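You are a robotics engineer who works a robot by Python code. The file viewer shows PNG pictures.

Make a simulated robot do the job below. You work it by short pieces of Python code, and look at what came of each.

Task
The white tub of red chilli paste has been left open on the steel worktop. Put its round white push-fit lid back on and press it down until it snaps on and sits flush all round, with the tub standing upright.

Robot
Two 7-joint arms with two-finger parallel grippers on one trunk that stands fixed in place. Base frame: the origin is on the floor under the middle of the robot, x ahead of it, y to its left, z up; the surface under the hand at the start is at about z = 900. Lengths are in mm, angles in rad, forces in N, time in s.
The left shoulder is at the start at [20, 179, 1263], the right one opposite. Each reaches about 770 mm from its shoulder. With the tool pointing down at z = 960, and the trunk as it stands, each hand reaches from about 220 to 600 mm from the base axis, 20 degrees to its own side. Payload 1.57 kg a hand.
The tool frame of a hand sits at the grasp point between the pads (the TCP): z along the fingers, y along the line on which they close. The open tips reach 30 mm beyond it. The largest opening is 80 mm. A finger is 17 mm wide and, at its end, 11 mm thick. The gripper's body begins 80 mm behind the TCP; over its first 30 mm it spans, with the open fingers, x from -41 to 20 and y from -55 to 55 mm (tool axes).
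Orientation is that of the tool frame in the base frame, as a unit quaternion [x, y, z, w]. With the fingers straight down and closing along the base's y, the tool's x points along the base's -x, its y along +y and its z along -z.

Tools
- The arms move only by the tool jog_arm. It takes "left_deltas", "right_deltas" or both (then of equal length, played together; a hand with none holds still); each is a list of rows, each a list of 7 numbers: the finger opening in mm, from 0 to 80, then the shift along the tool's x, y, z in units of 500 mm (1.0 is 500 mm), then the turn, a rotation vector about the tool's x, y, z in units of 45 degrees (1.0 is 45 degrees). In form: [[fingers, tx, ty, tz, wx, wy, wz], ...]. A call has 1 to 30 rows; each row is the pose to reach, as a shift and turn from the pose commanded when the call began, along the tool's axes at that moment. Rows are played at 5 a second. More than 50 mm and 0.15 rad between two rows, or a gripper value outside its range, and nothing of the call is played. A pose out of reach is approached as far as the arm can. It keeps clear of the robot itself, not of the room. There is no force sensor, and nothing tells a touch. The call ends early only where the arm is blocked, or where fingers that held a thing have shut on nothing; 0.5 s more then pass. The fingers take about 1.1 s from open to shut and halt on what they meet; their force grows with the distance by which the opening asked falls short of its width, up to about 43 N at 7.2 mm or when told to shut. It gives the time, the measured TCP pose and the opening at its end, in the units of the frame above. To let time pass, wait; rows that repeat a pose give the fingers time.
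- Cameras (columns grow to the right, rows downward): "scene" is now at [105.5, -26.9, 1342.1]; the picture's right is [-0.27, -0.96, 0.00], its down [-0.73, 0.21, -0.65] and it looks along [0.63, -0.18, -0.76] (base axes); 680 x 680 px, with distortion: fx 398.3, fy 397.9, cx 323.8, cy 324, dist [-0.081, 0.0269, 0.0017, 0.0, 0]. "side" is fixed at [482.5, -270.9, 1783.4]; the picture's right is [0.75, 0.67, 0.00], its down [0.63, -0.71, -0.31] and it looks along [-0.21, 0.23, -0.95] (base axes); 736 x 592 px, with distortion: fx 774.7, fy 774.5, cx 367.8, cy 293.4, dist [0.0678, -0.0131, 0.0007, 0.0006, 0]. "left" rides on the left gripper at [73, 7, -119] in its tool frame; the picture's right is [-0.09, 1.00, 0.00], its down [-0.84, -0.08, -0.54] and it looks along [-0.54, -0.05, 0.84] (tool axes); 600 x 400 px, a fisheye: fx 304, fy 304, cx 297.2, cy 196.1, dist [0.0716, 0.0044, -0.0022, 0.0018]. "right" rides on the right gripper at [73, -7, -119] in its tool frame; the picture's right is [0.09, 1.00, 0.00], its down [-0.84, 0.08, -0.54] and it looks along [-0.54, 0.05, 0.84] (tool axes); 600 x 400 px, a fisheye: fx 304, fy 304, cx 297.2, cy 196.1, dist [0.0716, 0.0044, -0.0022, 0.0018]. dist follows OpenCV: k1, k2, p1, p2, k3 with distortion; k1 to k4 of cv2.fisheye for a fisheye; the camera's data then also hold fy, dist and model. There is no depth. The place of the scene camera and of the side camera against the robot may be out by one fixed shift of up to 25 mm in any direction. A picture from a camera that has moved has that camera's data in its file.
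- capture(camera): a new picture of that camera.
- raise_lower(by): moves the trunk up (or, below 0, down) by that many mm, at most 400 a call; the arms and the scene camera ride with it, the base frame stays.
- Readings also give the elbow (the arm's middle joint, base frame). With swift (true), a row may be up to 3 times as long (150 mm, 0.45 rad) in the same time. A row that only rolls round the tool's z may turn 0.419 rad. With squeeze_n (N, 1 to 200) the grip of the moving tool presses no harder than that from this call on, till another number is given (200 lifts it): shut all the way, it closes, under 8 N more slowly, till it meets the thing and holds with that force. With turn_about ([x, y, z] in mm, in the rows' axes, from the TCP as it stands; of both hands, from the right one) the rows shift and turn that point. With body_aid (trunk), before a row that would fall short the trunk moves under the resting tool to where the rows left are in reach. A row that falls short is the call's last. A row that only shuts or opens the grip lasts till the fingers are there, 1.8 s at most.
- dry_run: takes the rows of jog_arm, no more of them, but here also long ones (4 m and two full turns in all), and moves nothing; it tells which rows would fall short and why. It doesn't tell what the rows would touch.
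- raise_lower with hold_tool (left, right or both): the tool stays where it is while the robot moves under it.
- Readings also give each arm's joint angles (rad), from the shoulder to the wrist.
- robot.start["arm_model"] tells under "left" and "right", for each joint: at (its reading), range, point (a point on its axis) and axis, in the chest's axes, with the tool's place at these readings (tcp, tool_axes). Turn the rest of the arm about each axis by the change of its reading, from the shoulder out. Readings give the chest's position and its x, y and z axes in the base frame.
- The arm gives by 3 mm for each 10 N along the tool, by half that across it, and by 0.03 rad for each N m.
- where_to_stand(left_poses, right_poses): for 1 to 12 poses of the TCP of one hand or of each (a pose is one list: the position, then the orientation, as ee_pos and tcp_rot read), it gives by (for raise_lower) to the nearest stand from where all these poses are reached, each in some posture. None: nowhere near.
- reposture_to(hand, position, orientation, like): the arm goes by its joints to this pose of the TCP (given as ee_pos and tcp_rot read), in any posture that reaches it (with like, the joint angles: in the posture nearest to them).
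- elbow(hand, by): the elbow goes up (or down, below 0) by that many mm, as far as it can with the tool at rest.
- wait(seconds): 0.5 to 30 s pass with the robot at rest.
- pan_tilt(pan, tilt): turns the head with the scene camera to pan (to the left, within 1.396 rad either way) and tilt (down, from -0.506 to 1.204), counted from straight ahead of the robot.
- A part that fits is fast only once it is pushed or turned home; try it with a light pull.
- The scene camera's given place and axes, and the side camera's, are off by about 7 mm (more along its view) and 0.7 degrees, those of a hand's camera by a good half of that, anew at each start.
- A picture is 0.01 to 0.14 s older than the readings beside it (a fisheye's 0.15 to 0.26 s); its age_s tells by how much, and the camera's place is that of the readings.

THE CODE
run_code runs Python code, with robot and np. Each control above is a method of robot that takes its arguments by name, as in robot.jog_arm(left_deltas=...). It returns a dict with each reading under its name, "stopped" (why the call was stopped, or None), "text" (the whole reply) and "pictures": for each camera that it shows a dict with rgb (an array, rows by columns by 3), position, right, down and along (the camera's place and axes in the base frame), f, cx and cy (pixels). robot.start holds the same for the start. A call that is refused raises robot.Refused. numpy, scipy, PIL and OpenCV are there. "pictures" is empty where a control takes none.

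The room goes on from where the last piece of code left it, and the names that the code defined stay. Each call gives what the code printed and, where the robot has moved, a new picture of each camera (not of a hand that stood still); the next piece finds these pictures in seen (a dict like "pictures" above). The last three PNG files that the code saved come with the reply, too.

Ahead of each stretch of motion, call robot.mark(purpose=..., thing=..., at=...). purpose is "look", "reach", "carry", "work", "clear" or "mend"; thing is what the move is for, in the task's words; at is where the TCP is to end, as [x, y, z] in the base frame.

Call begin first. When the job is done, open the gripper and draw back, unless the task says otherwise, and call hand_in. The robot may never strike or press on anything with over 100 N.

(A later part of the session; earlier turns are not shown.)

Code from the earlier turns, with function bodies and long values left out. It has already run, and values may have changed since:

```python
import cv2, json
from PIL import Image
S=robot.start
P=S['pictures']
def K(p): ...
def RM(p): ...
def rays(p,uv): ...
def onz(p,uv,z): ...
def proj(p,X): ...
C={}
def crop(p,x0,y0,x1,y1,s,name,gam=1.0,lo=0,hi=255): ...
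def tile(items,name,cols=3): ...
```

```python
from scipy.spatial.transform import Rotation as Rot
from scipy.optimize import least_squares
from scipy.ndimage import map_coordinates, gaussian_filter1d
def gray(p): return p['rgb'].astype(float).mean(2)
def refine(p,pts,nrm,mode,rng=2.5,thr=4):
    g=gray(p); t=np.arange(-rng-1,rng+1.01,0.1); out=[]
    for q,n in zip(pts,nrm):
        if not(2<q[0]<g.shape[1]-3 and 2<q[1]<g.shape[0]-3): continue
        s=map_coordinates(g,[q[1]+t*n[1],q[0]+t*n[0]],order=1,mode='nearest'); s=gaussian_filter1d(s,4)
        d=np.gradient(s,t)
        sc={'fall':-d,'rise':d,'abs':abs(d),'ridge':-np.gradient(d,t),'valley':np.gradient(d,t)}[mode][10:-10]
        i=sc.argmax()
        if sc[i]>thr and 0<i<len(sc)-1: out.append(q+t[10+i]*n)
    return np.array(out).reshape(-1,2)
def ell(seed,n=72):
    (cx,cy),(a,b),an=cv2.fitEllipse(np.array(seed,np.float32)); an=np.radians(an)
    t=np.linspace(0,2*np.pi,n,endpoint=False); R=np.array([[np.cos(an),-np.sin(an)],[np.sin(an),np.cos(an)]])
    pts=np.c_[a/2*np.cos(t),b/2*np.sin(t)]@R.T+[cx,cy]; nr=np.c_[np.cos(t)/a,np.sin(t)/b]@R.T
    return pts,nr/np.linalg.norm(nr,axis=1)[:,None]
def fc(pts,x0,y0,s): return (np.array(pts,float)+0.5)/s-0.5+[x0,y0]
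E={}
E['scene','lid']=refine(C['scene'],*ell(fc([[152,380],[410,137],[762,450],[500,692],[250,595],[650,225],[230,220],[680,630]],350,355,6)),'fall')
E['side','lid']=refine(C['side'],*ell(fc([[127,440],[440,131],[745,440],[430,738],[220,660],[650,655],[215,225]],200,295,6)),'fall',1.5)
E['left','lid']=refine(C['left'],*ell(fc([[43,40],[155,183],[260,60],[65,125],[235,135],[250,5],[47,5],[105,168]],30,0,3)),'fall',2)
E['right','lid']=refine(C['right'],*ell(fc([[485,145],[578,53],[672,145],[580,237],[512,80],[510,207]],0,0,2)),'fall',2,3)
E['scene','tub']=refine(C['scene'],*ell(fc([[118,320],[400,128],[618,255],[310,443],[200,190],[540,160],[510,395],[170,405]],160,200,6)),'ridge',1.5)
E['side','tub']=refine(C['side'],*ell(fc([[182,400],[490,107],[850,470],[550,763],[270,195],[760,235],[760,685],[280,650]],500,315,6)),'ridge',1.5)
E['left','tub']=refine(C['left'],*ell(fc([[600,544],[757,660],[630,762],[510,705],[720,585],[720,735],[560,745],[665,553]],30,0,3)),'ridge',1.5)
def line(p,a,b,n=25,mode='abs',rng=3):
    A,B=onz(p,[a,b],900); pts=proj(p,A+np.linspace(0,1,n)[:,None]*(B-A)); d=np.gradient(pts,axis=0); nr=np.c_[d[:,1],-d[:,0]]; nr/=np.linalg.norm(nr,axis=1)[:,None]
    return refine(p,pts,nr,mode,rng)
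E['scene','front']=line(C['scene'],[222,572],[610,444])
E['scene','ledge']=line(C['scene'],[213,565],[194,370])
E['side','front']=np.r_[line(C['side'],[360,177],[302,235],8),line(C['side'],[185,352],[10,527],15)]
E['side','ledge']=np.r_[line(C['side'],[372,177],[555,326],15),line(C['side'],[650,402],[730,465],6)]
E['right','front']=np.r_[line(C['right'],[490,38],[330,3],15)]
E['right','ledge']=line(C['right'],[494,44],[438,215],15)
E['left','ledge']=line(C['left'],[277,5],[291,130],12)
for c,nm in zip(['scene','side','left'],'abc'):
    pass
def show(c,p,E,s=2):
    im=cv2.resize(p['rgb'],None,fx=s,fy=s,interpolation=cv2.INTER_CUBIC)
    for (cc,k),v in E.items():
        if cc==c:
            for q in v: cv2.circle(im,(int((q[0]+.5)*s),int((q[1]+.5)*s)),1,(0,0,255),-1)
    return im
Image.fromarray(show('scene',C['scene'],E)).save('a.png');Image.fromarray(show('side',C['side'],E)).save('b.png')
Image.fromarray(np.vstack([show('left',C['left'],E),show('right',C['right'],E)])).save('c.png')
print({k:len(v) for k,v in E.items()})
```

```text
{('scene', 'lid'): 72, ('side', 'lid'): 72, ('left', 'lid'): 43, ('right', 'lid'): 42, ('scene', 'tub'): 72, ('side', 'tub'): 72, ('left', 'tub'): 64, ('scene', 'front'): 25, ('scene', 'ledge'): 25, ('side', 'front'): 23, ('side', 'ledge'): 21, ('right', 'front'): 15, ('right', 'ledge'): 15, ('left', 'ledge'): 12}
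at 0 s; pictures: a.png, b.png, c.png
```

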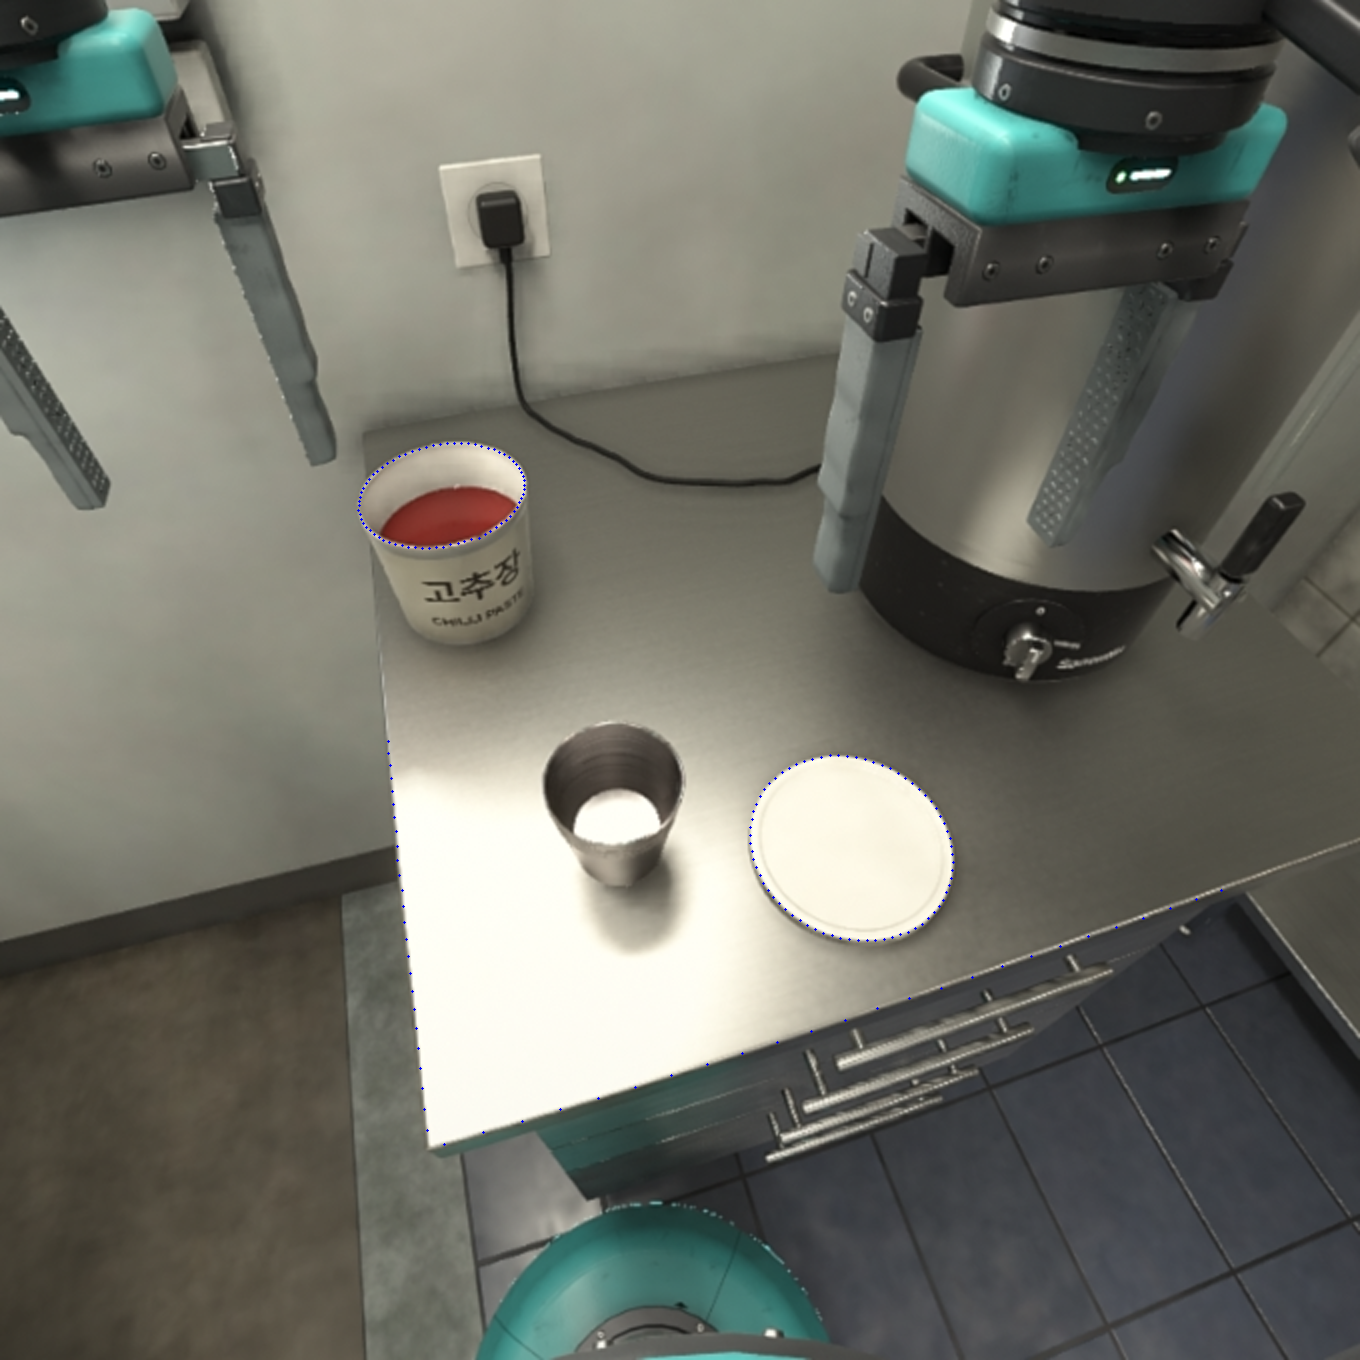

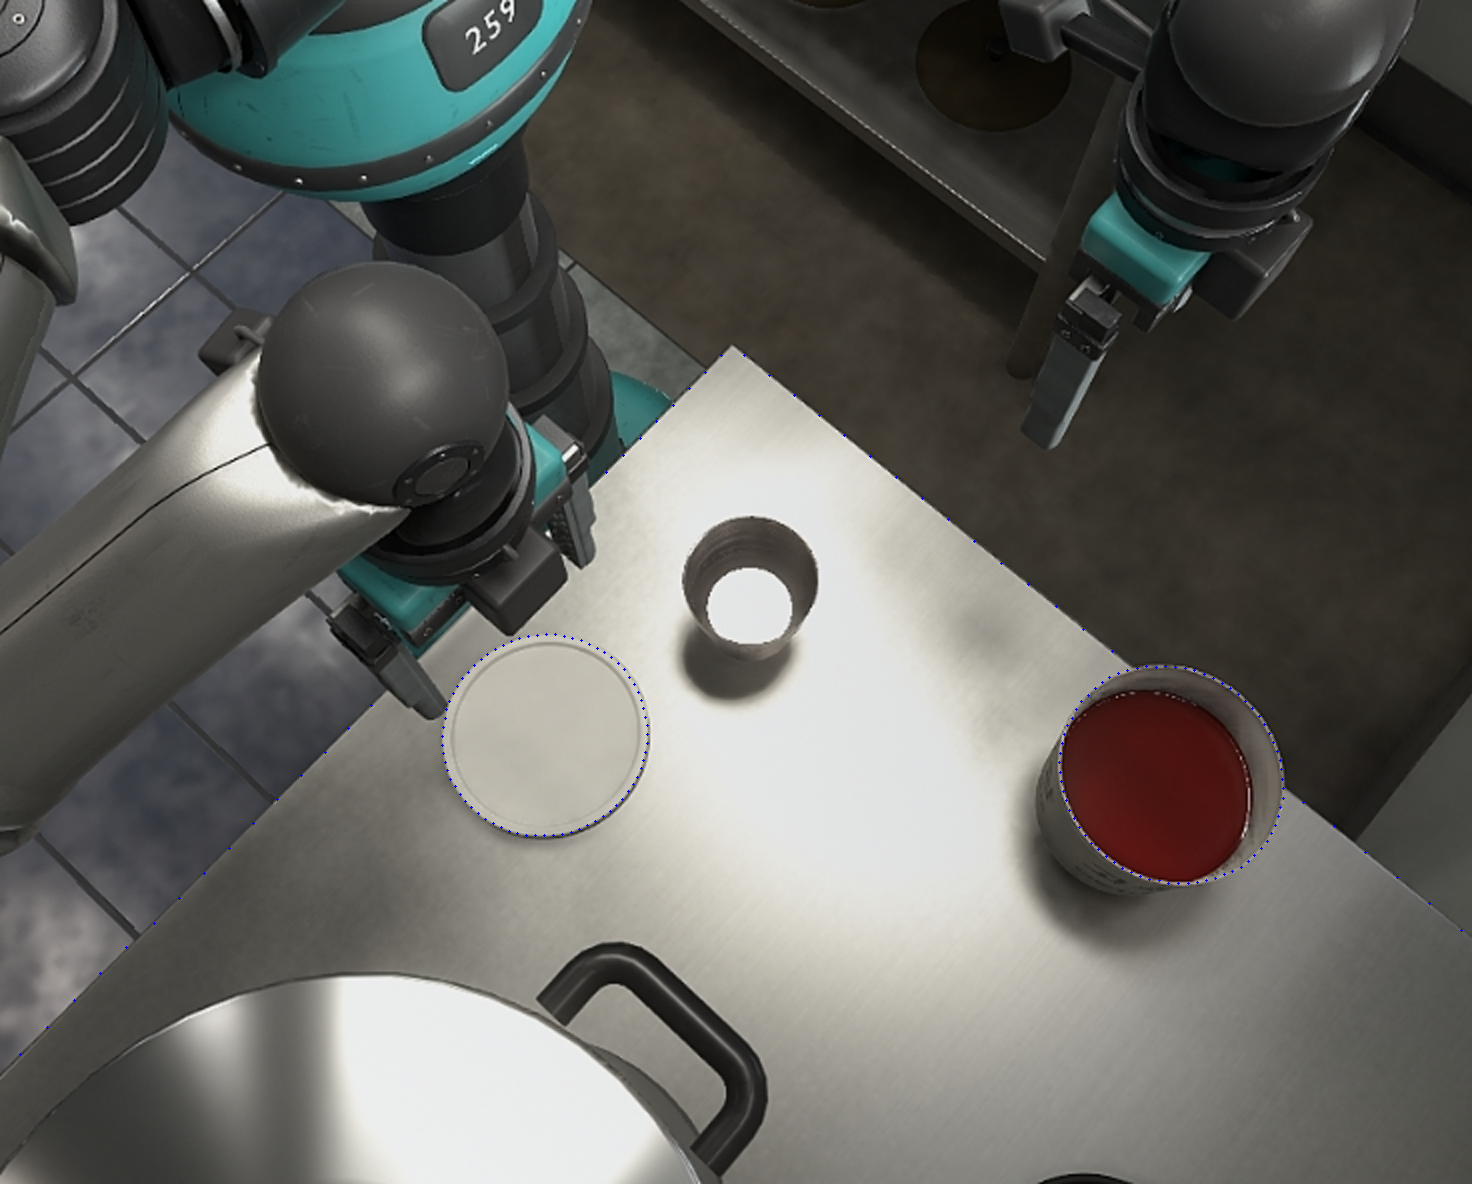

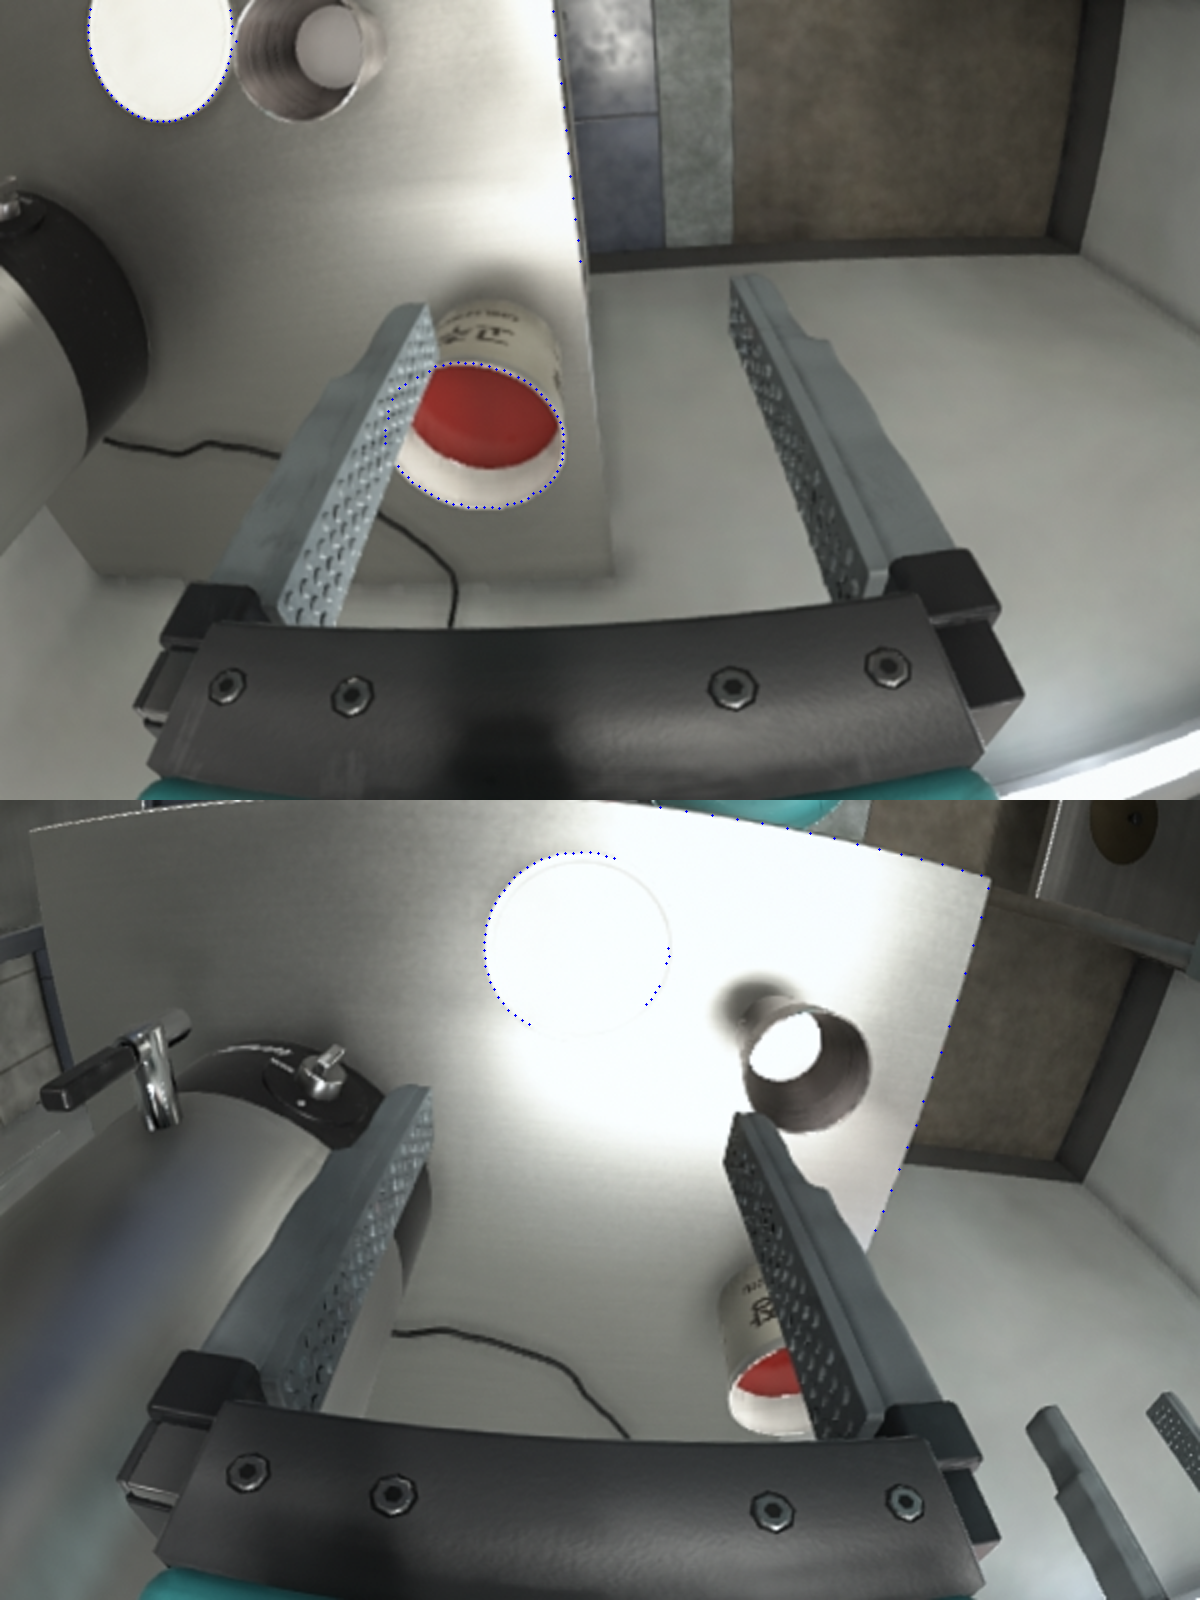

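```python
v=E['left','tub']; E['left','tub']=v[(v[:,0]>222)|(v[:,1]>236)]
v=E['right','lid']; E['right','lid']=v[v[:,0]<310]
E['scene','cup']=refine(C['scene'],*ell(fc([[544,780],[615,723],[684,780],[612,842],[565,740],[665,740],[565,825],[665,822]],0,0,2),36),'abs',1.5)
E['side','cup']=refine(C['side'],*ell(fc([[683,580],[750,517],[818,580],[750,646],[703,536],[798,535],[797,627]],0,0,2),36),'abs',1.5)
E['left','cup']=refine(C['left'],*ell(fc([[262,70],[355,182],[455,60],[290,150],[425,152],[280,10],[445,15]],30,0,3),36),'ridge',1.5)
E['right','cup']=refine(C['right'],*ell(fc([[743,268],[805,204],[871,268],[805,333],[852,222],[853,314],[760,222]],0,0,2),36),'abs',1.5)
# views: name -> (camera, picture, readings)
V={c:(c,C[c],S) for c in C}
TIP=[('scene','left',1,1,51.8,252.8),('scene','left',-1,1,54.8,241),('scene','left',1,-1,155.3,232.8),('scene','right',1,1,428.5,294.5),('scene','right',1,-1,524.5,273.2),('scene','right',-1,-1,512.5,260),
('right','right',1,-1,215.3,142.8),('right','right',-1,-1,216.3,166),('right','right',1,1,367.3,155.5),('right','right',-1,1,361,180),('right','left',1,1,581,296),('right','left',-1,1,572.3,305.8),('right','left',1,-1,528,301.8),
('left','left',1,-1,213,151),('left','left',-1,-1,219.5,176),('left','left',1,1,364.5,137.7),('left','left',-1,1,363.8,164),('side','right',-1,-1,223.5,352)]
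PT={'c1':[('scene',213,574.7),('side',365.6,171.8),('right',495.3,38.8)],'c2':[('scene',180.5,215.5),('left',307,288.5)]}
cams=['scene','side','left','right']
def corr(p,d):
    q=dict(p); R=RM(p); q['position']=np.array(p['position'])+R@d[:3]; R2=R@Rot.from_rotvec(d[3:6]).as_matrix()
    q['right'],q['down'],q['along']=R2.T; return q
def tool(r,h): return np.array(r[h+'_ee_pos'],float),Rot.from_quat(r[h+'_tcp_rot']).as_matrix()
par={**{c:np.zeros(6) for c in cams},'lid':np.array([272,-200,908,59.]),'tub':np.array([540,-10,1010,56.]),'cup':np.array([290,-60,990,36.]),'tab':np.array([900,183,52,0.]),'tip':np.array([7.5,30]),'c1':np.array([183,52.]),'c2':np.array([783,52.])}
def pack(par): return np.concatenate(list(par.values()))
def unpack(x):
    o={};i=0
    for k,v in par.items(): o[k]=x[i:i+len(v)];i+=len(v)
    return o
def circres(p,uv,c):
    X=onz(p,uv,c[2]); d=X[:,:2]-c[:2]; n=d/np.linalg.norm(d,axis=1)[:,None]
    Q=np.c_[c[:2]+n*c[3],np.full(len(n),c[2])]; q=proj(p,Q); t=proj(p,Q+np.c_[-n[:,1],n[:,0],0*n[:,0]]*0.1)-q; t/=np.linalg.norm(t,axis=1)[:,None]
    e=uv-q; return e[:,0]*t[:,1]-e[:,1]*t[:,0]
def res(x,det=False):
    a=unpack(x); o={}
    W={}
    for k,(c,p,r) in V.items():
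        W[k]=corr(p,a[c])
        if 'v_'+k in a: W[k]=corr(W[k],a['v_'+k]); o['pv',k]=a['v_'+k]/[.6,.6,.6,.002,.002,.002]
    for c in cams: o['prior',c]=a[c]/([12,12,12,.008,.008,.008] if c in('scene','side') else [2.5,2.5,3,.005,.005,.005])
    for (k,f),uv in E.items():
        if f in('front','ledge'):
            z,xf,yl,an=a['tab']; X=onz(W[k],uv,z); d=X[:,:2]-[xf,yl]; sc=W[k]['f']/np.linalg.norm(X-W[k]['position'],axis=1)
            e=(d@([np.cos(an),np.sin(an)] if f=='front' else [-np.sin(an),np.cos(an)]))*sc
            o[k,f]=e/1.5
        else: o[k,f]=circres(W[k],uv,a[f])/(1.5 if f=='cup' else 0.8)
    for i,(k,h,sx,sy,u,v) in enumerate(TIP):
        r=V[k][2]; t,R=tool(r,h); X=t+R@[sx*a['tip'][0],sy*r[h+'_finger_gap']/2,a['tip'][1]]
        o['tip',i,k,h]=(proj(W[k],X)[0]-[u,v])/(1.0 if V[k][0]==h else 1.3)
    for n,ob in PT.items():
        X=np.r_[a[n],a['tab'][0]] if len(a[n])==2 else a[n]
        for k,u,v in ob: o[n,k]=(proj(W[k],X)[0]-[u,v])/1.0
    o['tp']=(a['tip']-[7.5,30])/[1,0.7]
    return o if det else np.concatenate(list(o.values()))
def solve(verbose=True):
    global par
    s=least_squares(res,pack(par),loss='soft_l1',x_scale='jac'); sd=unpack(np.sqrt(np.diag(np.linalg.pinv(s.jac.T@s.jac,rcond=1e-15)))); par=unpack(s.x)
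    np.set_printoptions(precision=3,suppress=True,linewidth=150)
    for k in par: print(k,par[k],'+-',sd[k])
    if verbose: print({k:round(float(np.sqrt(np.mean(v**2))),2) for k,v in res(s.x,True).items()})
solve()
```

```text
scene [ 9.454 11.056  1.451 -0.008 -0.01   0.007] +- [1.539 1.211 0.945 0.003 0.004 0.002]
side [-1.875  7.405  4.538  0.006 -0.001 -0.005] +- [2.826 3.267 2.194 0.004 0.003 0.003]
left [ 4.066  2.081  0.927 -0.004  0.005 -0.003] +- [0.901 0.713 1.078 0.003 0.004 0.002]
right [ 2.464  0.929  1.052  0.004  0.006 -0.002] +- [1.033 0.779 1.127 0.003 0.004 0.002]
lid [ 269.838 -201.024  905.751   58.962] +- [0.91  0.751 1.857 0.229]
tub [541.53  -10.888 998.642  55.571] +- [1.426 0.696 1.609 0.231]
cup [309.352 -70.317 971.283  37.131] +- [0.766 0.498 1.462 0.227]
tab [896.111 179.95   58.127   0.003] +- [2.016 0.786 0.898 0.003]
tip [ 7.745 29.977] +- [0.232 0.671]
c1 [179.496  58.632] +- [0.991 1.121]
c2 [797.241  61.982] +- [4.493 2.139]
{('prior', 'scene'): 0.88, ('prior', 'side'): 0.51, ('prior', 'left'): 0.96, ('prior', 'right'): 0.76, ('scene', 'lid'): 0.3, ('side', 'lid'): 0.48, ('left', 'lid'): 0.54, ('right', 'lid'): 0.51, ('scene', 'tub'): 0.36, ('side', 'tub'): 0.32, ('left', 'tub'): 0.47, ('scene', 'front'): 0.14, ('scene', 'ledge'): 0.18, ('side', 'front'): 0.2, ('side', 'ledge'): 0.24, ('right', 'front'): 0.23, ('right', 'ledge'): 0.28, ('left', 'ledge'): 0.11, ('scene', 'cup'): 0.63, ('side', 'cup'): 0.41, ('left', 'cup'): 0.48, ('right', 'cup'): 1.5, ('tip', 0, 'scene', 'left'): 0.56, ('tip', 1, 'scene', 'left'): 0.38, ('tip', 2, 'scene', 'left'): 1.43, ('tip', 3, 'scene', 'right'): 0.76, ('tip', 4, 'scene', 'right'): 0.42, ('tip', 5, 'scene', 'right'): 0.13, ('tip', 6, 'right', 'right'): 0.43, ('tip', 7, 'right', 'right'): 1.55, ('tip',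 8, 'right', 'right'): 2.71, ('tip', 9, 'right', 'right'): 2.11, ('tip', 10, 'right', 'left'): 0.07, ('tip', 11, 'right', 'left'): 0.12, ('tip', 12, 'right', 'left'): 0.4, ('tip', 13, 'left', 'left'): 1.23, ('tip', 14, 'left', 'left'): 0.95, ('tip', 15, 'left', 'left'): 0.81, ('tip', 16, 'left', 'left'): 0.62, ('tip', 17, 'side', 'right'): 1.86, ('c1', 'scene'): 0.15, ('c1', 'side'): 0.27, ('c1', 'right'): 0.27, ('c2', 'scene'): 0.46, ('c2', 'left'): 0.4, 'tp': 0.17}
at 0 s; pictures: none, as the robot has not moved
```

```python
W={c:corr(C[c],par[c]) for c in cams}
def tri(obs):
    A=np.zeros((3,3));b=np.zeros(3)
    for p,uv in obs:
        d=rays(p,[uv])[0]; M=np.eye(3)-np.outer(d,d); A+=M; b+=M@p['position']
    X=np.linalg.solve(A,b); return X,[np.round(proj(p,X)[0]-uv,1) for p,uv in obs]
def fitc(X):
    A=np.c_[2*X[:,:2],np.ones(len(X))]; s=np.linalg.lstsq(A,(X[:,:2]**2).sum(1),rcond=None)[0]; return s[:2],np.sqrt(s[2]+s[0]**2+s[1]**2)
X=np.r_[onz(W['scene'],[[431,293],[455,320],[485,334],[525,340],[560,328]],897),onz(W['left'],[[20,99],[50,120],[70,155],[75,180]],897)]
print(X,fitc(X))
print('handle',tri([(W['scene'],(457,39)),(W['side'],(309,481))]))
for z in (1250,1300,1350,1400):
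    print(z,fitc(onz(W['side'],[[5,582],[60,525],[130,493],[190,487],[260,506],[320,550],[348,588]],z)), onz(W['side'],[[316,473],[383,540]],z)[:,:2].ravel())
print('tap',tri([(W['scene'],(643,251)),(W['right'],(27,148))]),tri([(W['scene'],(513,327)),(W['right'],(163,133))]))
# box on the right hand
for z in (1260,1280,1300,1320): print(z,onz(W['side'],[[256,317],[284,288],[268,262],[234,292]],z)[:,:2].ravel())
for z in (1280,1300,1320): print(z,onz(W['side'],[[99,176],[118,154]],z)[:,:2].ravel())
crop(C['side'],80,120,320,370,4,'a.png',0.7); crop(C['side'],480,0,730,240,4,'b.png',0.7)
```

```text
[[ 466.919 -304.405  897.   ]
 [ 406.844 -314.035  897.   ]
 [ 371.223 -342.943  897.   ]
 [ 345.557 -392.416  897.   ]
 [ 350.083 -455.575  897.   ]
 [ 355.504 -366.764  897.   ]
 [ 401.718 -317.702  897.   ]
 [ 466.272 -305.072  897.   ]
 [ 512.898 -318.372  897.   ]] (array([ 456.389, -416.894]), np.float64(113.14801990656441))
handle (array([ 433.525, -257.776, 1244.258]), [array([17.2,  0.5]), array([20.1, -6.2])])
1250 (array([ 452.031, -422.571]), np.float64(127.08269750223516)) [ 426.831 -262.957  487.621 -264.473]
1300 (array([ 455.147, -408.694]), np.float64(115.02098071930621)) [ 432.339 -264.229  487.36  -265.601]
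1350 (array([ 458.264, -394.817]), np.float64(102.95926393637922)) [ 437.847 -265.501  487.098 -266.729]
1400 (array([ 461.38 , -380.939]), np.float64(90.89754715344552)) [ 443.356 -266.773  486.837 -267.857]
tap (array([ 298.057, -416.499, 1090.033]), [array([0.8, 0.1]), array([0.6, 0.4])]) (array([ 340.906, -350.515,  944.771]), [array([0.1, 0.1]), array([0.1, 0.1])])
1260 [ 324.443 -214.227  324.056 -185.911  302.042 -179.475  300.126 -211.519]
1280 [ 330.651 -216.631  330.279 -189.411  309.117 -183.224  307.275 -214.028]
1300 [ 336.859 -219.036  336.503 -192.911  316.192 -186.974  314.425 -216.537]
1320 [ 343.067 -221.44   342.726 -196.412  323.267 -190.723  321.574 -219.047]
1280 [ 175.926 -216.529  172.842 -195.864]
1300 [ 188.363 -218.937  185.404 -199.104]
1320 [ 200.8   -221.346  197.965 -202.345]
at 0 s; pictures: a.png, b.png
```

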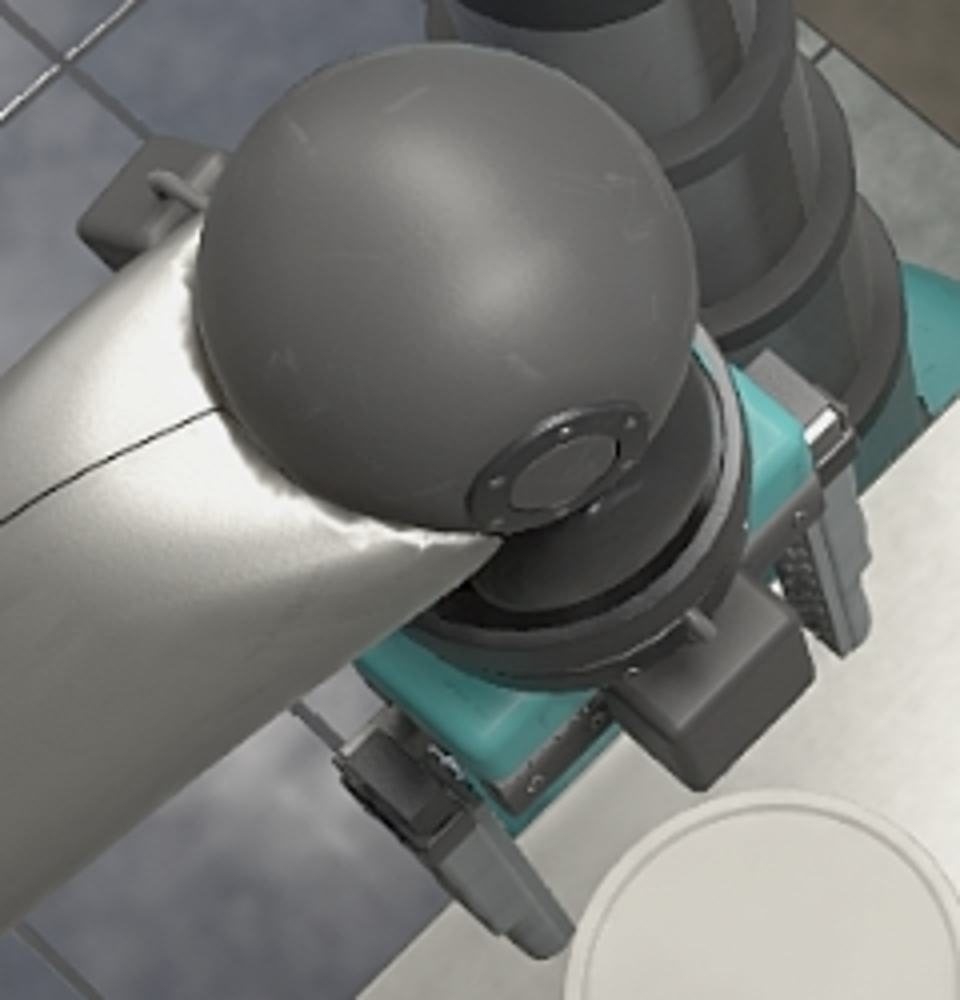

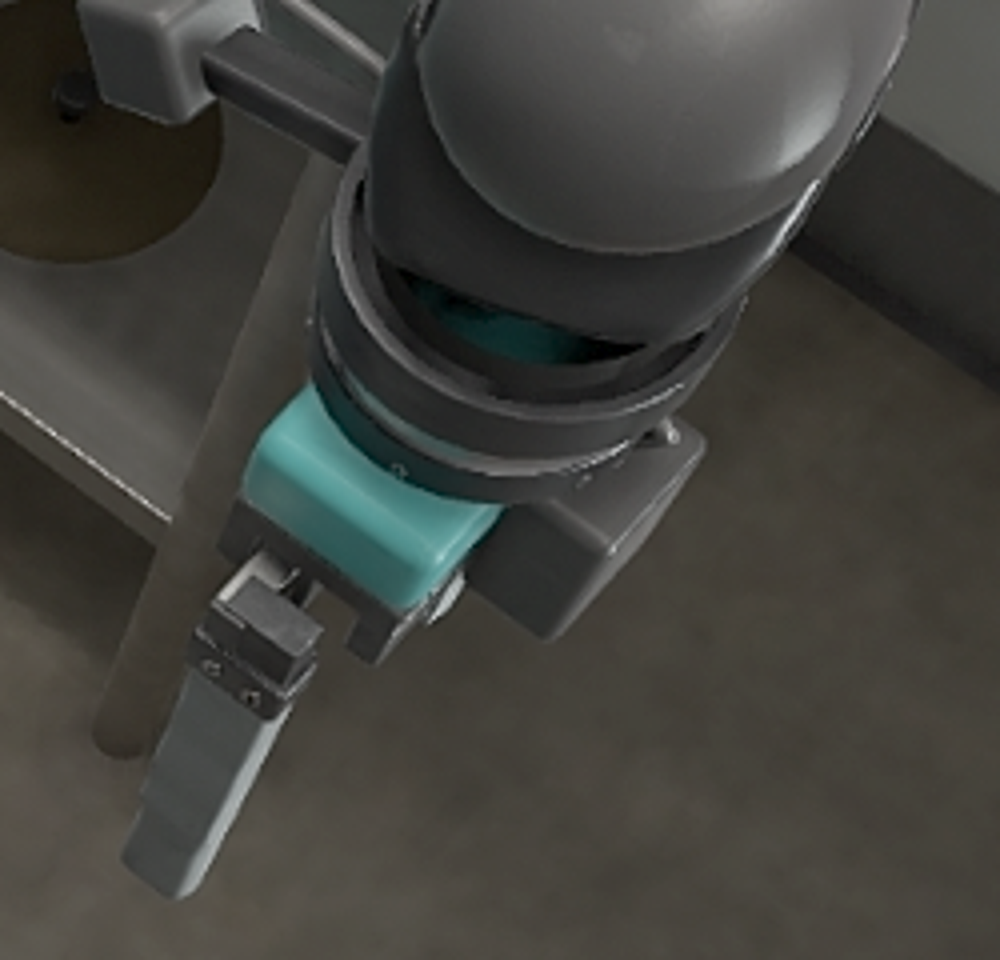

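```python
from scipy.spatial.transform import Slerp
R0=np.diag([-1.,1,-1])
CMD={'left':(np.array([394.3,71.3,1171.5]),R0.copy()),'right':(np.array([275.8,-197.3,1161.4]),R0.copy())}
def torow(h,p,R,g):
    p0,Rc=CMD[h]; return [float(g)]+list(map(float,Rc.T@(p-p0)/500))+list(map(float,Rot.from_matrix(Rc.T@R).as_rotvec()/(np.pi/4)))
RL=59.0
def hold(B,aL=8,aR=18,gL=60,gR=32,oL=0,oR=0,hc=4.5,phi=90):
    B=np.array(B,float); Z=Rot.from_euler('z',phi-90,degrees=True).as_matrix()
    s,c=np.sin(np.radians(aL)),np.cos(np.radians(aL)); Rl=np.array([[0,c,-s],[1,0,0],[0,-s,-c]]).T
    pl=np.array([0,np.sqrt(RL**2-(gL/2)**2)+oL,hc])-Rl@[-7.75,0,30]
    s,c=np.sin(np.radians(aR)),np.cos(np.radians(aR)); Rr=np.array([[-1,0,0],[0,c,s],[0,s,-c]]).T
    pr=np.array([0,-RL-oR,hc])-Rr@[0,-gR/2,30]
    return {'left':(B+Z@pl,Z@Rl,gL),'right':(B+Z@pr,Z@Rr,gR)}
def dry(seq):
    a={h+'_deltas':[torow(h,*s[h]) for s in seq] for h in seq[0]}
    return robot.dry_run(**a)
for aL,aR in [(8,18),(10,22),(5,15)]:
    k=dict(aL=aL,aR=aR)
    seq=[hold([290,-190,1020],oL=60,oR=15,**k),hold([270,-201,990],oL=5,oR=5,**k),hold([270,-201,897],oL=5,oR=5,**k),hold([270,-201,897],oL=-3,oR=-3,**k),hold([270,-201,1020],oL=-3,oR=-3,**k),hold([360,-50,1030],oL=-3,oR=-3,**k),hold([541,-11,1020],oL=-3,oR=-3,**k),hold([541,-11,992],oL=-3,oR=-3,**k)]
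    r=dry(seq); print(aL,aR,r['text']); print(r.keys())
```

```text
8 18 every row is in reach
dict_keys(['stopped', 'text', 'every row is in reach', 'pictures'])
10 22 every row is in reach
dict_keys(['stopped', 'text', 'every row is in reach', 'pictures'])
5 15 every row is in reach
dict_keys(['stopped', 'text', 'every row is in reach', 'pictures'])
at 0 s; pictures: scene, side
```

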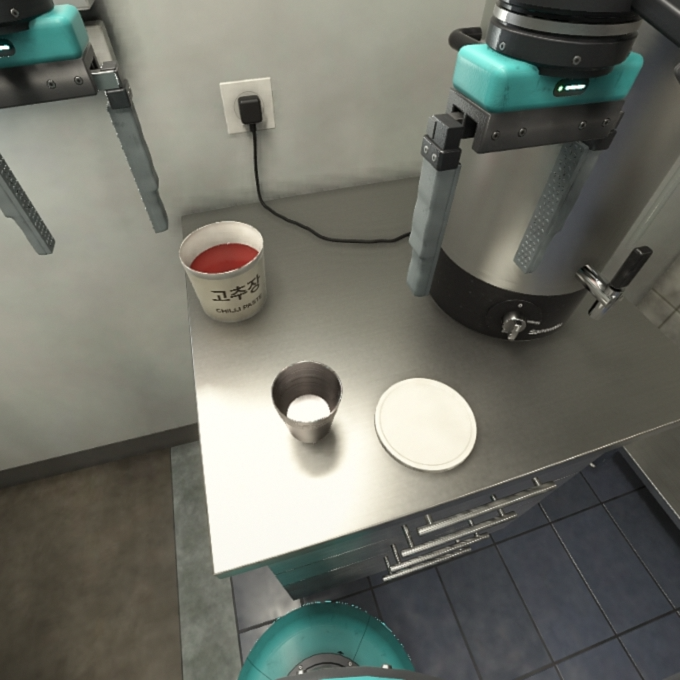

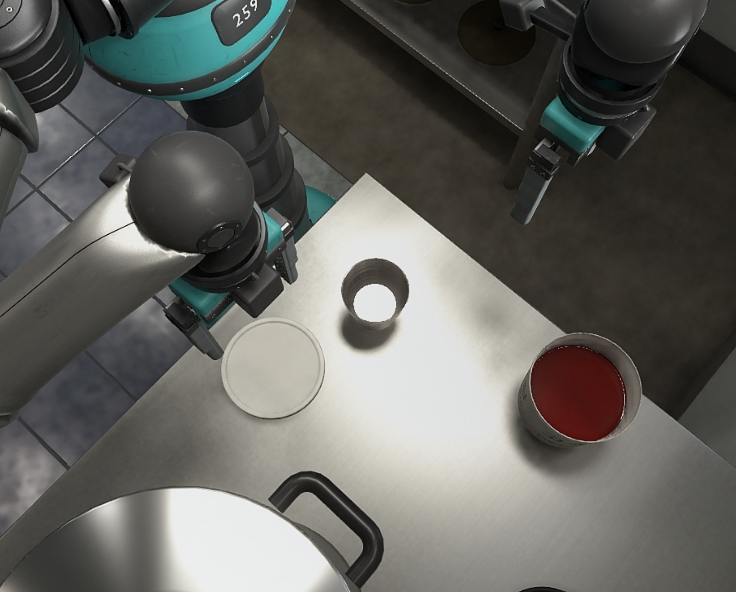

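```python
for o in (-10,-20,-30,-40,-60):
    seq=[hold([290,-190,1020],oL=60,oR=15),hold([270,-201,897],oL=5,oR=5),hold([270,-201,897],oL=o,oR=0)]
    print(o,dry(seq)['text'])
for x in (560,575,590):
    seq=[hold([290,-190,1020],oL=60,oR=15),hold([270,-201,897]),hold([270,-201,1020]),hold([360,-50,1030]),hold([x,-11,992])]
    print(x,dry(seq)['text'])
AM=S['arm_model']; CH=np.array(S['chest position'])
def fk(h,q):
    m=AM[h]; R=np.eye(3); t=np.zeros(3); pts=[]
    for i in range(7):
        p=np.array(m['point'][i]); a=np.array(m['axis'][i]); a=a/np.linalg.norm(a); pts.append(R@p+t+CH)
        Ri=Rot.from_rotvec(a*(q[i]-m['at'][i])).as_matrix(); t=t+R@(p-Ri@p); R=R@Ri
    return R@m['tcp']+t+CH,R@np.array(m['tool_axes']).T,np.array(pts)
def ik(h,p,R,q0,ez=None):
    def f(q):
        a,b,pts=fk(h,q); return np.r_[a-p,200*Rot.from_matrix(b.T@R).as_rotvec(),(q-q0)*1.0,[] if ez is None else [(pts[3,2]-ez)*.3]]
    return least_squares(f,q0).x
def segd(a,b,f): return min(f(a+(b-a)*t) for t in np.linspace(0,1,20))
urn=lambda p: np.hypot(p[0]-456,p[1]+415)-120
hand=lambda p: np.linalg.norm(p-[np.clip(p[0],425,490),-265,1240])-8
tap=lambda p: np.linalg.norm(p-[298,-416,min(p[2],1090)])-10
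for ez in (None,1150,1250,1320):
    q=np.array(AM['right']['at']); print('ez',ez)
    for B in ([270,-201,1020],[270,-201,897],[270,-201,1020],[360,-50,1030],[450,-20,1025],[541,-11,992]):
        p,R,g=hold(B)['right']; q=ik('right',p,R,q,ez); pts=fk('right',q)[2]
        print(B,q.round(2),pts[3].round(),pts[5].round(),[round(segd(pts[3],pts[5],f)) for f in (urn,hand,tap)])
q=np.array(AM['left']['at'])
for B in ([270,-201,1020],[270,-201,897],[270,-201,1020],[360,-50,1030],[450,-20,1025],[541,-11,992]):
    p,R,g=hold(B)['left']; q=ik('left',p,R,q); pts=fk('left',q)[2]; print(B,q.round(2),pts[3].round(),pts[5].round())
```

```text
-10 every row is in reach
-20 every row is in reach
-30 every row is in reach
-40 every row is in reach
-60 every row is in reach
560 every row is in reach
575 left hand would fall short: row 5 (row 5: the arm is stretched; short by 4.0 mm and 0.0 rad; the last pose is in reach with the trunk moved by -50.0 mm; with body_aid the robot looks for a place from which the rows are in reach)
590 left hand would fall short: row 5 (row 5: the arm is stretched; short by 19.0 mm and 0.0 rad; no clear posture reaches the last pose from here; it does with the tool turned by [0.0, -0.524, 0.07] rad about the base axes; with body_aid the robot looks for a place from which the rows are in reach)
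right hand would fall short: row 5 (row 5: joint 7 at its end (1 is at the shoulder); short by 11.0 mm and 0.0 rad; no clear posture reaches the last pose from here; it does with the tool turned by [0.0, -0.244, -0.087] rad about the base axes; with body_aid the robot looks for a place from which the rows are in reach)
ez None
[270, -201, 1020] [ 1.17  1.58 -1.2   2.28 -1.34  1.35 -2.47] [  46. -470. 1264.] [ 270. -319. 1258.] [89, 157, 184]
[270, -201, 897] [ 0.94  1.48 -1.4   2.16 -1.62  1.02 -2.53] [  67. -466. 1235.] [ 270. -319. 1135.] [89, 187, 99]
[270, -201, 1020] [ 1.16  1.58 -1.18  2.28 -1.34  1.35 -2.47] [  46. -470. 1264.] [ 270. -319. 1258.] [89, 157, 184]
[360, -50, 1030] [ 1.33  0.91 -1.27  2.05 -1.51  1.46 -2.03] [ 216. -392. 1225.] [ 360. -168. 1268.] [94, 101, 150]
[450, -20, 1025] [ 1.38  0.64 -1.3   1.59 -1.53  1.48 -2.22] [ 266. -332. 1224.] [ 450. -138. 1263.] [75, 62, 151]
[541, -11, 992] [ 1.4   0.34 -1.32  0.94 -1.55  1.46 -2.58] [ 300. -251. 1222.] [ 541. -129. 1230.] [97, 63, 201]
ez 1150
[270, -201, 1020] [ 0.08  1.15  0.13  2.28 -1.52  1.8  -2.41] [  57. -446. 1150.] [ 270. -319. 1258.] [89, 157, 164]
[270, -201, 897] [-0.13  1.19 -0.14  2.16 -1.77  1.39 -2.57] [  33. -448. 1150.] [ 270. -319. 1135.] [89, 187, 99]
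[270, -201, 1020] [ 0.08  1.15  0.13  2.28 -1.52  1.8  -2.41] [  57. -446. 1150.] [ 270. -319. 1258.] [89, 157, 164]
[360, -50, 1030] [ 0.96  0.76 -0.78  2.05 -1.68  1.77 -2.04] [ 216. -364. 1150.] [ 360. -168. 1268.] [104, 102, 104]
[450, -20, 1025] [ 1.06  0.48 -0.79  1.59 -1.85  1.82 -2.26] [ 262. -297. 1150.] [ 450. -138. 1263.] [96, 76, 128]
[541, -11, 992] [ 1.08  0.07 -0.36  0.94 -2.44  1.86 -2.76] [ 289. -188. 1150.] [ 541. -129. 1230.] [139, 110, 226]
ez 1250
[270, -201, 1020] [-0.11  1.52  0.11  2.28 -1.36  1.4  -2.46] [  46. -470. 1250.] [ 270. -319. 1258.] [89, 157, 182]
[270, -201, 897] [-1.53  1.68  1.03  2.16 -1.59  0.95 -2.52] [  75. -466. 1251.] [ 270. -319. 1135.] [89, 187, 100]
[270, -201, 1020] [-0.18  1.52  0.19  2.28 -1.36  1.4  -2.46] [  46. -470. 1250.] [ 270. -319. 1258.] [89, 157, 183]
[360, -50, 1030] [ 1.48  0.93 -1.45  2.05 -1.45  1.36 -2.04] [ 216. -396. 1250.] [ 360. -168. 1268.] [93, 102, 170]
[450, -20, 1025] [ 1.51  0.66 -1.48  1.59 -1.43  1.37 -2.23] [ 266. -336. 1250.] [ 450. -138. 1263.] [73, 62, 172]
[541, -11, 992] [ 1.53  0.36 -1.62  0.94 -1.3   1.33 -2.6 ] [ 302. -254. 1250.] [ 541. -129. 1230.] [94, 59, 218]
ez 1320
[270, -201, 1020] [ 3.09  1.36 -3.23  2.28 -1.23  1.14 -2.54] [  51. -464. 1320.] [ 270. -319. 1258.] [89, 157, 186]
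[270, -201, 897] [ 2.32  1.19 -3.01  2.16 -1.41  0.62 -2.56] [ 121. -447. 1320.] [ 270. -319. 1135.] [89, 187, 100]
[270, -201, 1020] [ 3.09  1.36 -3.23  2.28 -1.23  1.14 -2.54] [  51. -464. 1320.] [ 270. -319. 1258.] [89, 157, 186]
[360, -50, 1030] [ 1.91  0.89 -1.97  2.05 -1.28  1.08 -2.1 ] [ 215. -390. 1320.] [ 360. -168. 1268.] [96, 105, 227]
[450, -20, 1025] [ 1.84  0.62 -1.97  1.59 -1.13  1.09 -2.32] [ 266. -327. 1320.] [ 450. -138. 1263.] [78, 76, 239]
[541, -11, 992] [ 1.84  0.21 -2.41  0.94 -0.51  1.04 -2.84] [ 304. -222. 1320.] [ 541. -129. 1230.] [116, 87, 291]
[270, -201, 1020] [ 1.57  0.02 -1.58  1.85  1.53 -1.43  0.26] [ 311.  158. 1263.] [ 270. -109. 1261.]
[270, -201, 897] [ 1.36  0.   -1.81  1.75  1.28 -1.25  0.24] [ 303.  153. 1195.] [ 270. -109. 1138.]
[270, -201, 1020] [ 1.57  0.02 -1.58  1.85  1.53 -1.43  0.26] [ 311.  158. 1262.] [ 270. -109. 1261.]
[360, -50, 1030] [ 1.57  0.53 -1.54  1.92  1.6  -1.46 -0.18] [ 286.  302. 1263.] [ 360.   42. 1271.]
[450, -20, 1025] [ 1.55  0.48 -1.54  1.53  1.62 -1.48 -0.53] [ 291.  290. 1260.] [ 450.   72. 1266.]
[541, -11, 992] [ 1.5   0.23 -1.54  0.87  1.62 -1.45 -0.94] [ 309.  219. 1244.] [ 541.   81. 1233.]
at 0 s; pictures: scene, side
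```

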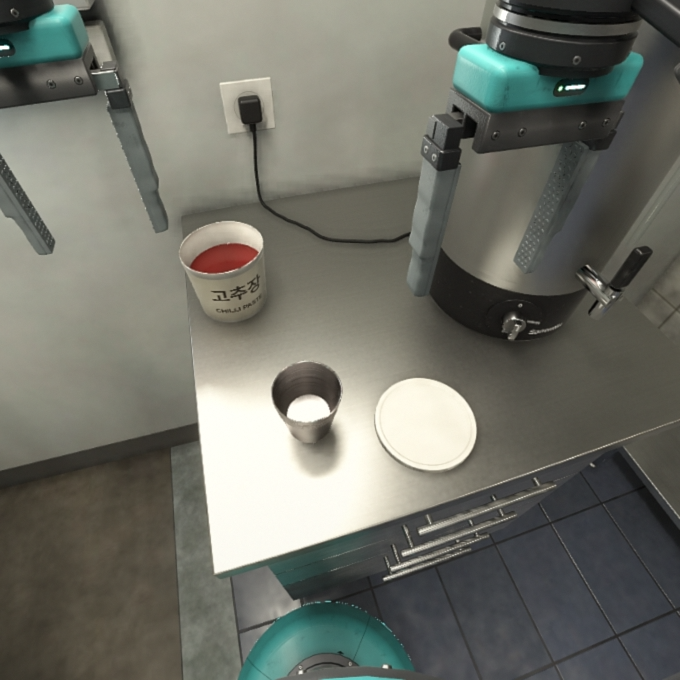

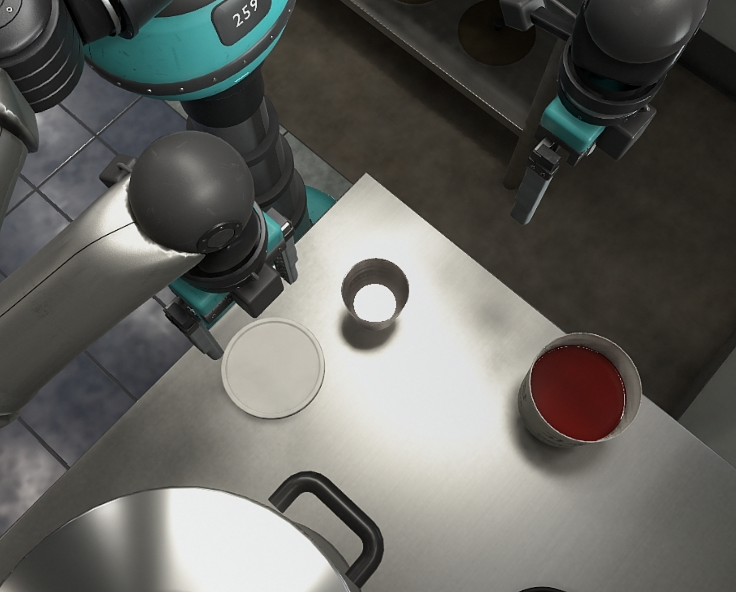

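```python
from scipy.spatial import cKDTree
HK=dict(aL=8,aR=15,gL=60,gR=38)
GAP={'left':80,'right':80}
def box(x,y,z,st=6):
    return np.array(np.meshgrid(*[np.linspace(a,b,int(abs(b-a)/st)+2) for a,b in (x,y,z)])).reshape(3,-1).T
def cloud(p,R,g):
    c=np.r_[box((-8.5,8.5),(g/2,g/2+14),(-80,30)),box((-8.5,8.5),(-g/2-14,-g/2),(-80,30)),box((-41,20),(-55,55),(-110,-80),10),box((-45,45),(-48,48),(-250,-110),12),box((-62,-40),(-20,20),(-155,-105),10),box((45,102),(-25,25),(-150,-105),10)]
    return c@R.T+p
def check(seq):
    m={'hh':1e9,'cup':1e9,'tub':1e9,'z':1e9}
    for s in seq:
        cl={h:cloud(*(s[h] if h in s else (*CMD[h],GAP[h]))) for h in('left','right')}
        m['hh']=min(m['hh'],cKDTree(cl['left']).query(cl['right'])[0].min())
        A=np.r_[cl['left'],cl['right']]; m['z']=min(m['z'],A[:,2].min())
        for n in('cup','tub'):
            c=par[n]; m[n]=min(m[n],np.hypot(np.maximum(np.hypot(A[:,0]-c[0],A[:,1]-c[1])-c[3],0),np.maximum(A[:,2]-c[2],0)).min())
    for h in seq[0]:
        ps=[CMD[h]]+[s[h][:2] for s in seq]
        m[h]=(round(max(np.linalg.norm(a[0]-b[0]) for a,b in zip(ps,ps[1:])),1),round(max(Rot.from_matrix(a[1].T@b[1]).magnitude() for a,b in zip(ps,ps[1:])),3))
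    return m
def ss(n): t=np.arange(1,n+1)/n; return t*t*(3-2*t)
def bez(P,t):
    P=[np.array(p,float) for p in P]
    while len(P)>1: P=[a+(b-a)*t for a,b in zip(P,P[1:])]
    return P[0]
def path(goal,n,via={},rf=1.0):
    seq=[]
    for t in ss(n):
        s={}
        for h,(p,R,g) in goal.items():
            p0,Rc=CMD[h]; u=min(1,t/rf)
            s[h]=(bez([p0]+via.get(h,[])+[p],t),Rc@Rot.from_rotvec(Rot.from_matrix(Rc.T@R).as_rotvec()*u).as_matrix(),g)
        seq.append(s)
    return seq
def run(seq,**k):
    global LAST
    r=robot.jog_arm(**{h+'_deltas':[torow(h,*s[h]) for s in seq] for h in seq[0]},**k); LAST=r
    for h in seq[0]: CMD[h]=seq[-1][h][:2]; GAP[h]=seq[-1][h][2]
    print(r['text'])
    for h in CMD:
        if h+'_ee_pos' in r:
            t,R=tool(r,h); print(h,'err',(t-CMD[h][0]).round(1),Rot.from_matrix(R@CMD[h][1].T).as_rotvec().round(4))
    return r
G=hold([270,-201,897+35],oL=6,oR=6,**HK)
seq=path(G,20,{'left':[[320,-60,1160],G['left'][0]+[0,0,130]],'right':[G['right'][0]+[0,0,110]]})
print(check(seq),dry(seq)['text'])
```

```text
{'hh': np.float64(45.75724258241661), 'cup': np.float64(11.176800107428985), 'tub': np.float64(168.44050105502092), 'z': np.float64(932.8765333685648), 'left': (np.float64(24.9), 0.118), 'right': (np.float64(15.0), 0.02)} every row is in reach
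at 0 s; pictures: scene, side
```

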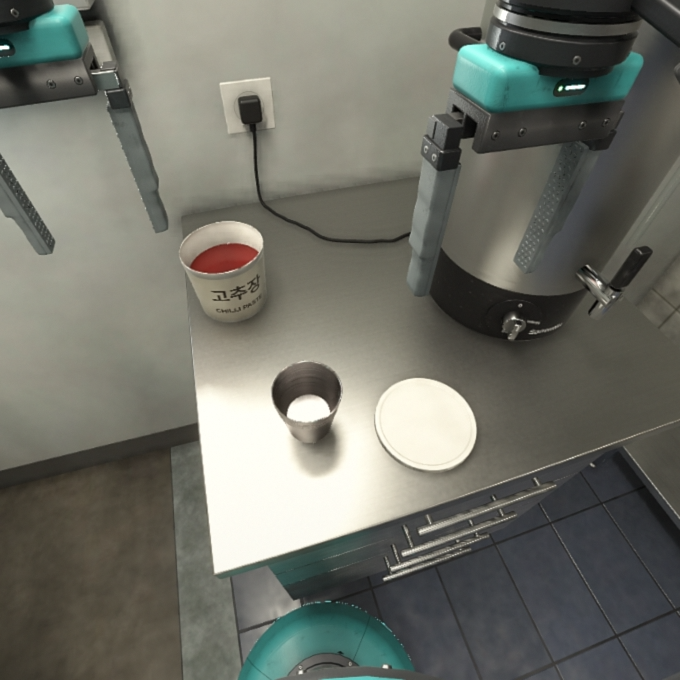

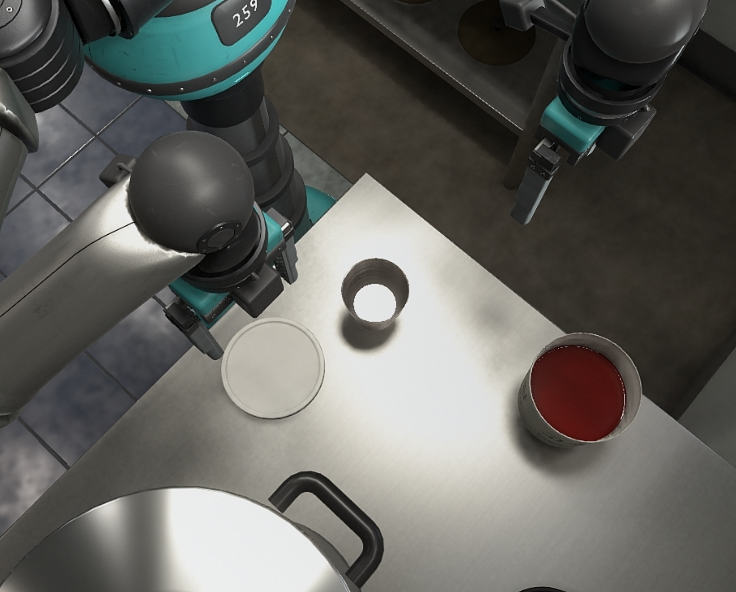

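```python
G=hold([270,-201,897+35],oL=3,oR=7,**HK)
seq=path(G,20,{'left':[[310,-70,1160],G['left'][0]+[-5,-8,135]],'right':[G['right'][0]+[0,-5,110]]},rf=0.9)
print(check(seq))
robot.mark(purpose='reach',thing='round white push-fit lid',at=[float(v) for v in G['left'][0]])
r1=run(seq)
```

```text
{'hh': np.float64(44.63643637019753), 'cup': np.float64(18.27873320943564), 'tub': np.float64(168.5541629752851), 'z': np.float64(932.8765333685648), 'left': (np.float64(25.6), 0.131), 'right': (np.float64(15.0), 0.022)}
time: 4.4
left_ee_pos: [270.4, -137.5, 965.5]
left_tcp_rot: [0.705, 0.706, -0.049, 0.051]
left_finger_gap: 59.9
left_joint angles: [1.41, 0.024, -1.733, 1.808, 1.337, -1.314, 0.246]
left_elbow: [305.6, 157.5, 1212.7]
right_ee_pos: [269.8, -256.7, 969.8]
right_tcp_rot: [0.0, 0.991, 0.131, 0.001]
right_finger_gap: 37.6
right_joint angles: [0.984, 1.508, -1.321, 2.238, -1.602, 1.157, -2.457]
right_elbow: [60.3, -467.3, 1242.8]
left joints allow a turn about the tool's z of: [3.142, -3.142]
right joints allow a turn about the tool's z of: [5.411, -0.524]
trunk travel left (down, up): [-316.0, 254.0]
chest position: [-0.3, 0.4, 1263.2]
chest axes: [[1.0, 0.0, 0.0], [0.0, 1.0, 0.0], [0.0, 0.0, 1.0]]
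head pan, tilt: [-0.276, 0.86]
left err [ 0.4 -2.2  0.4] [-0.002 -0.003  0.002]
right err [-0.2 -0.3 -0.6] [ 0.001 -0.002 -0.   ]
at 4 s; pictures: scene, right, left, side
```

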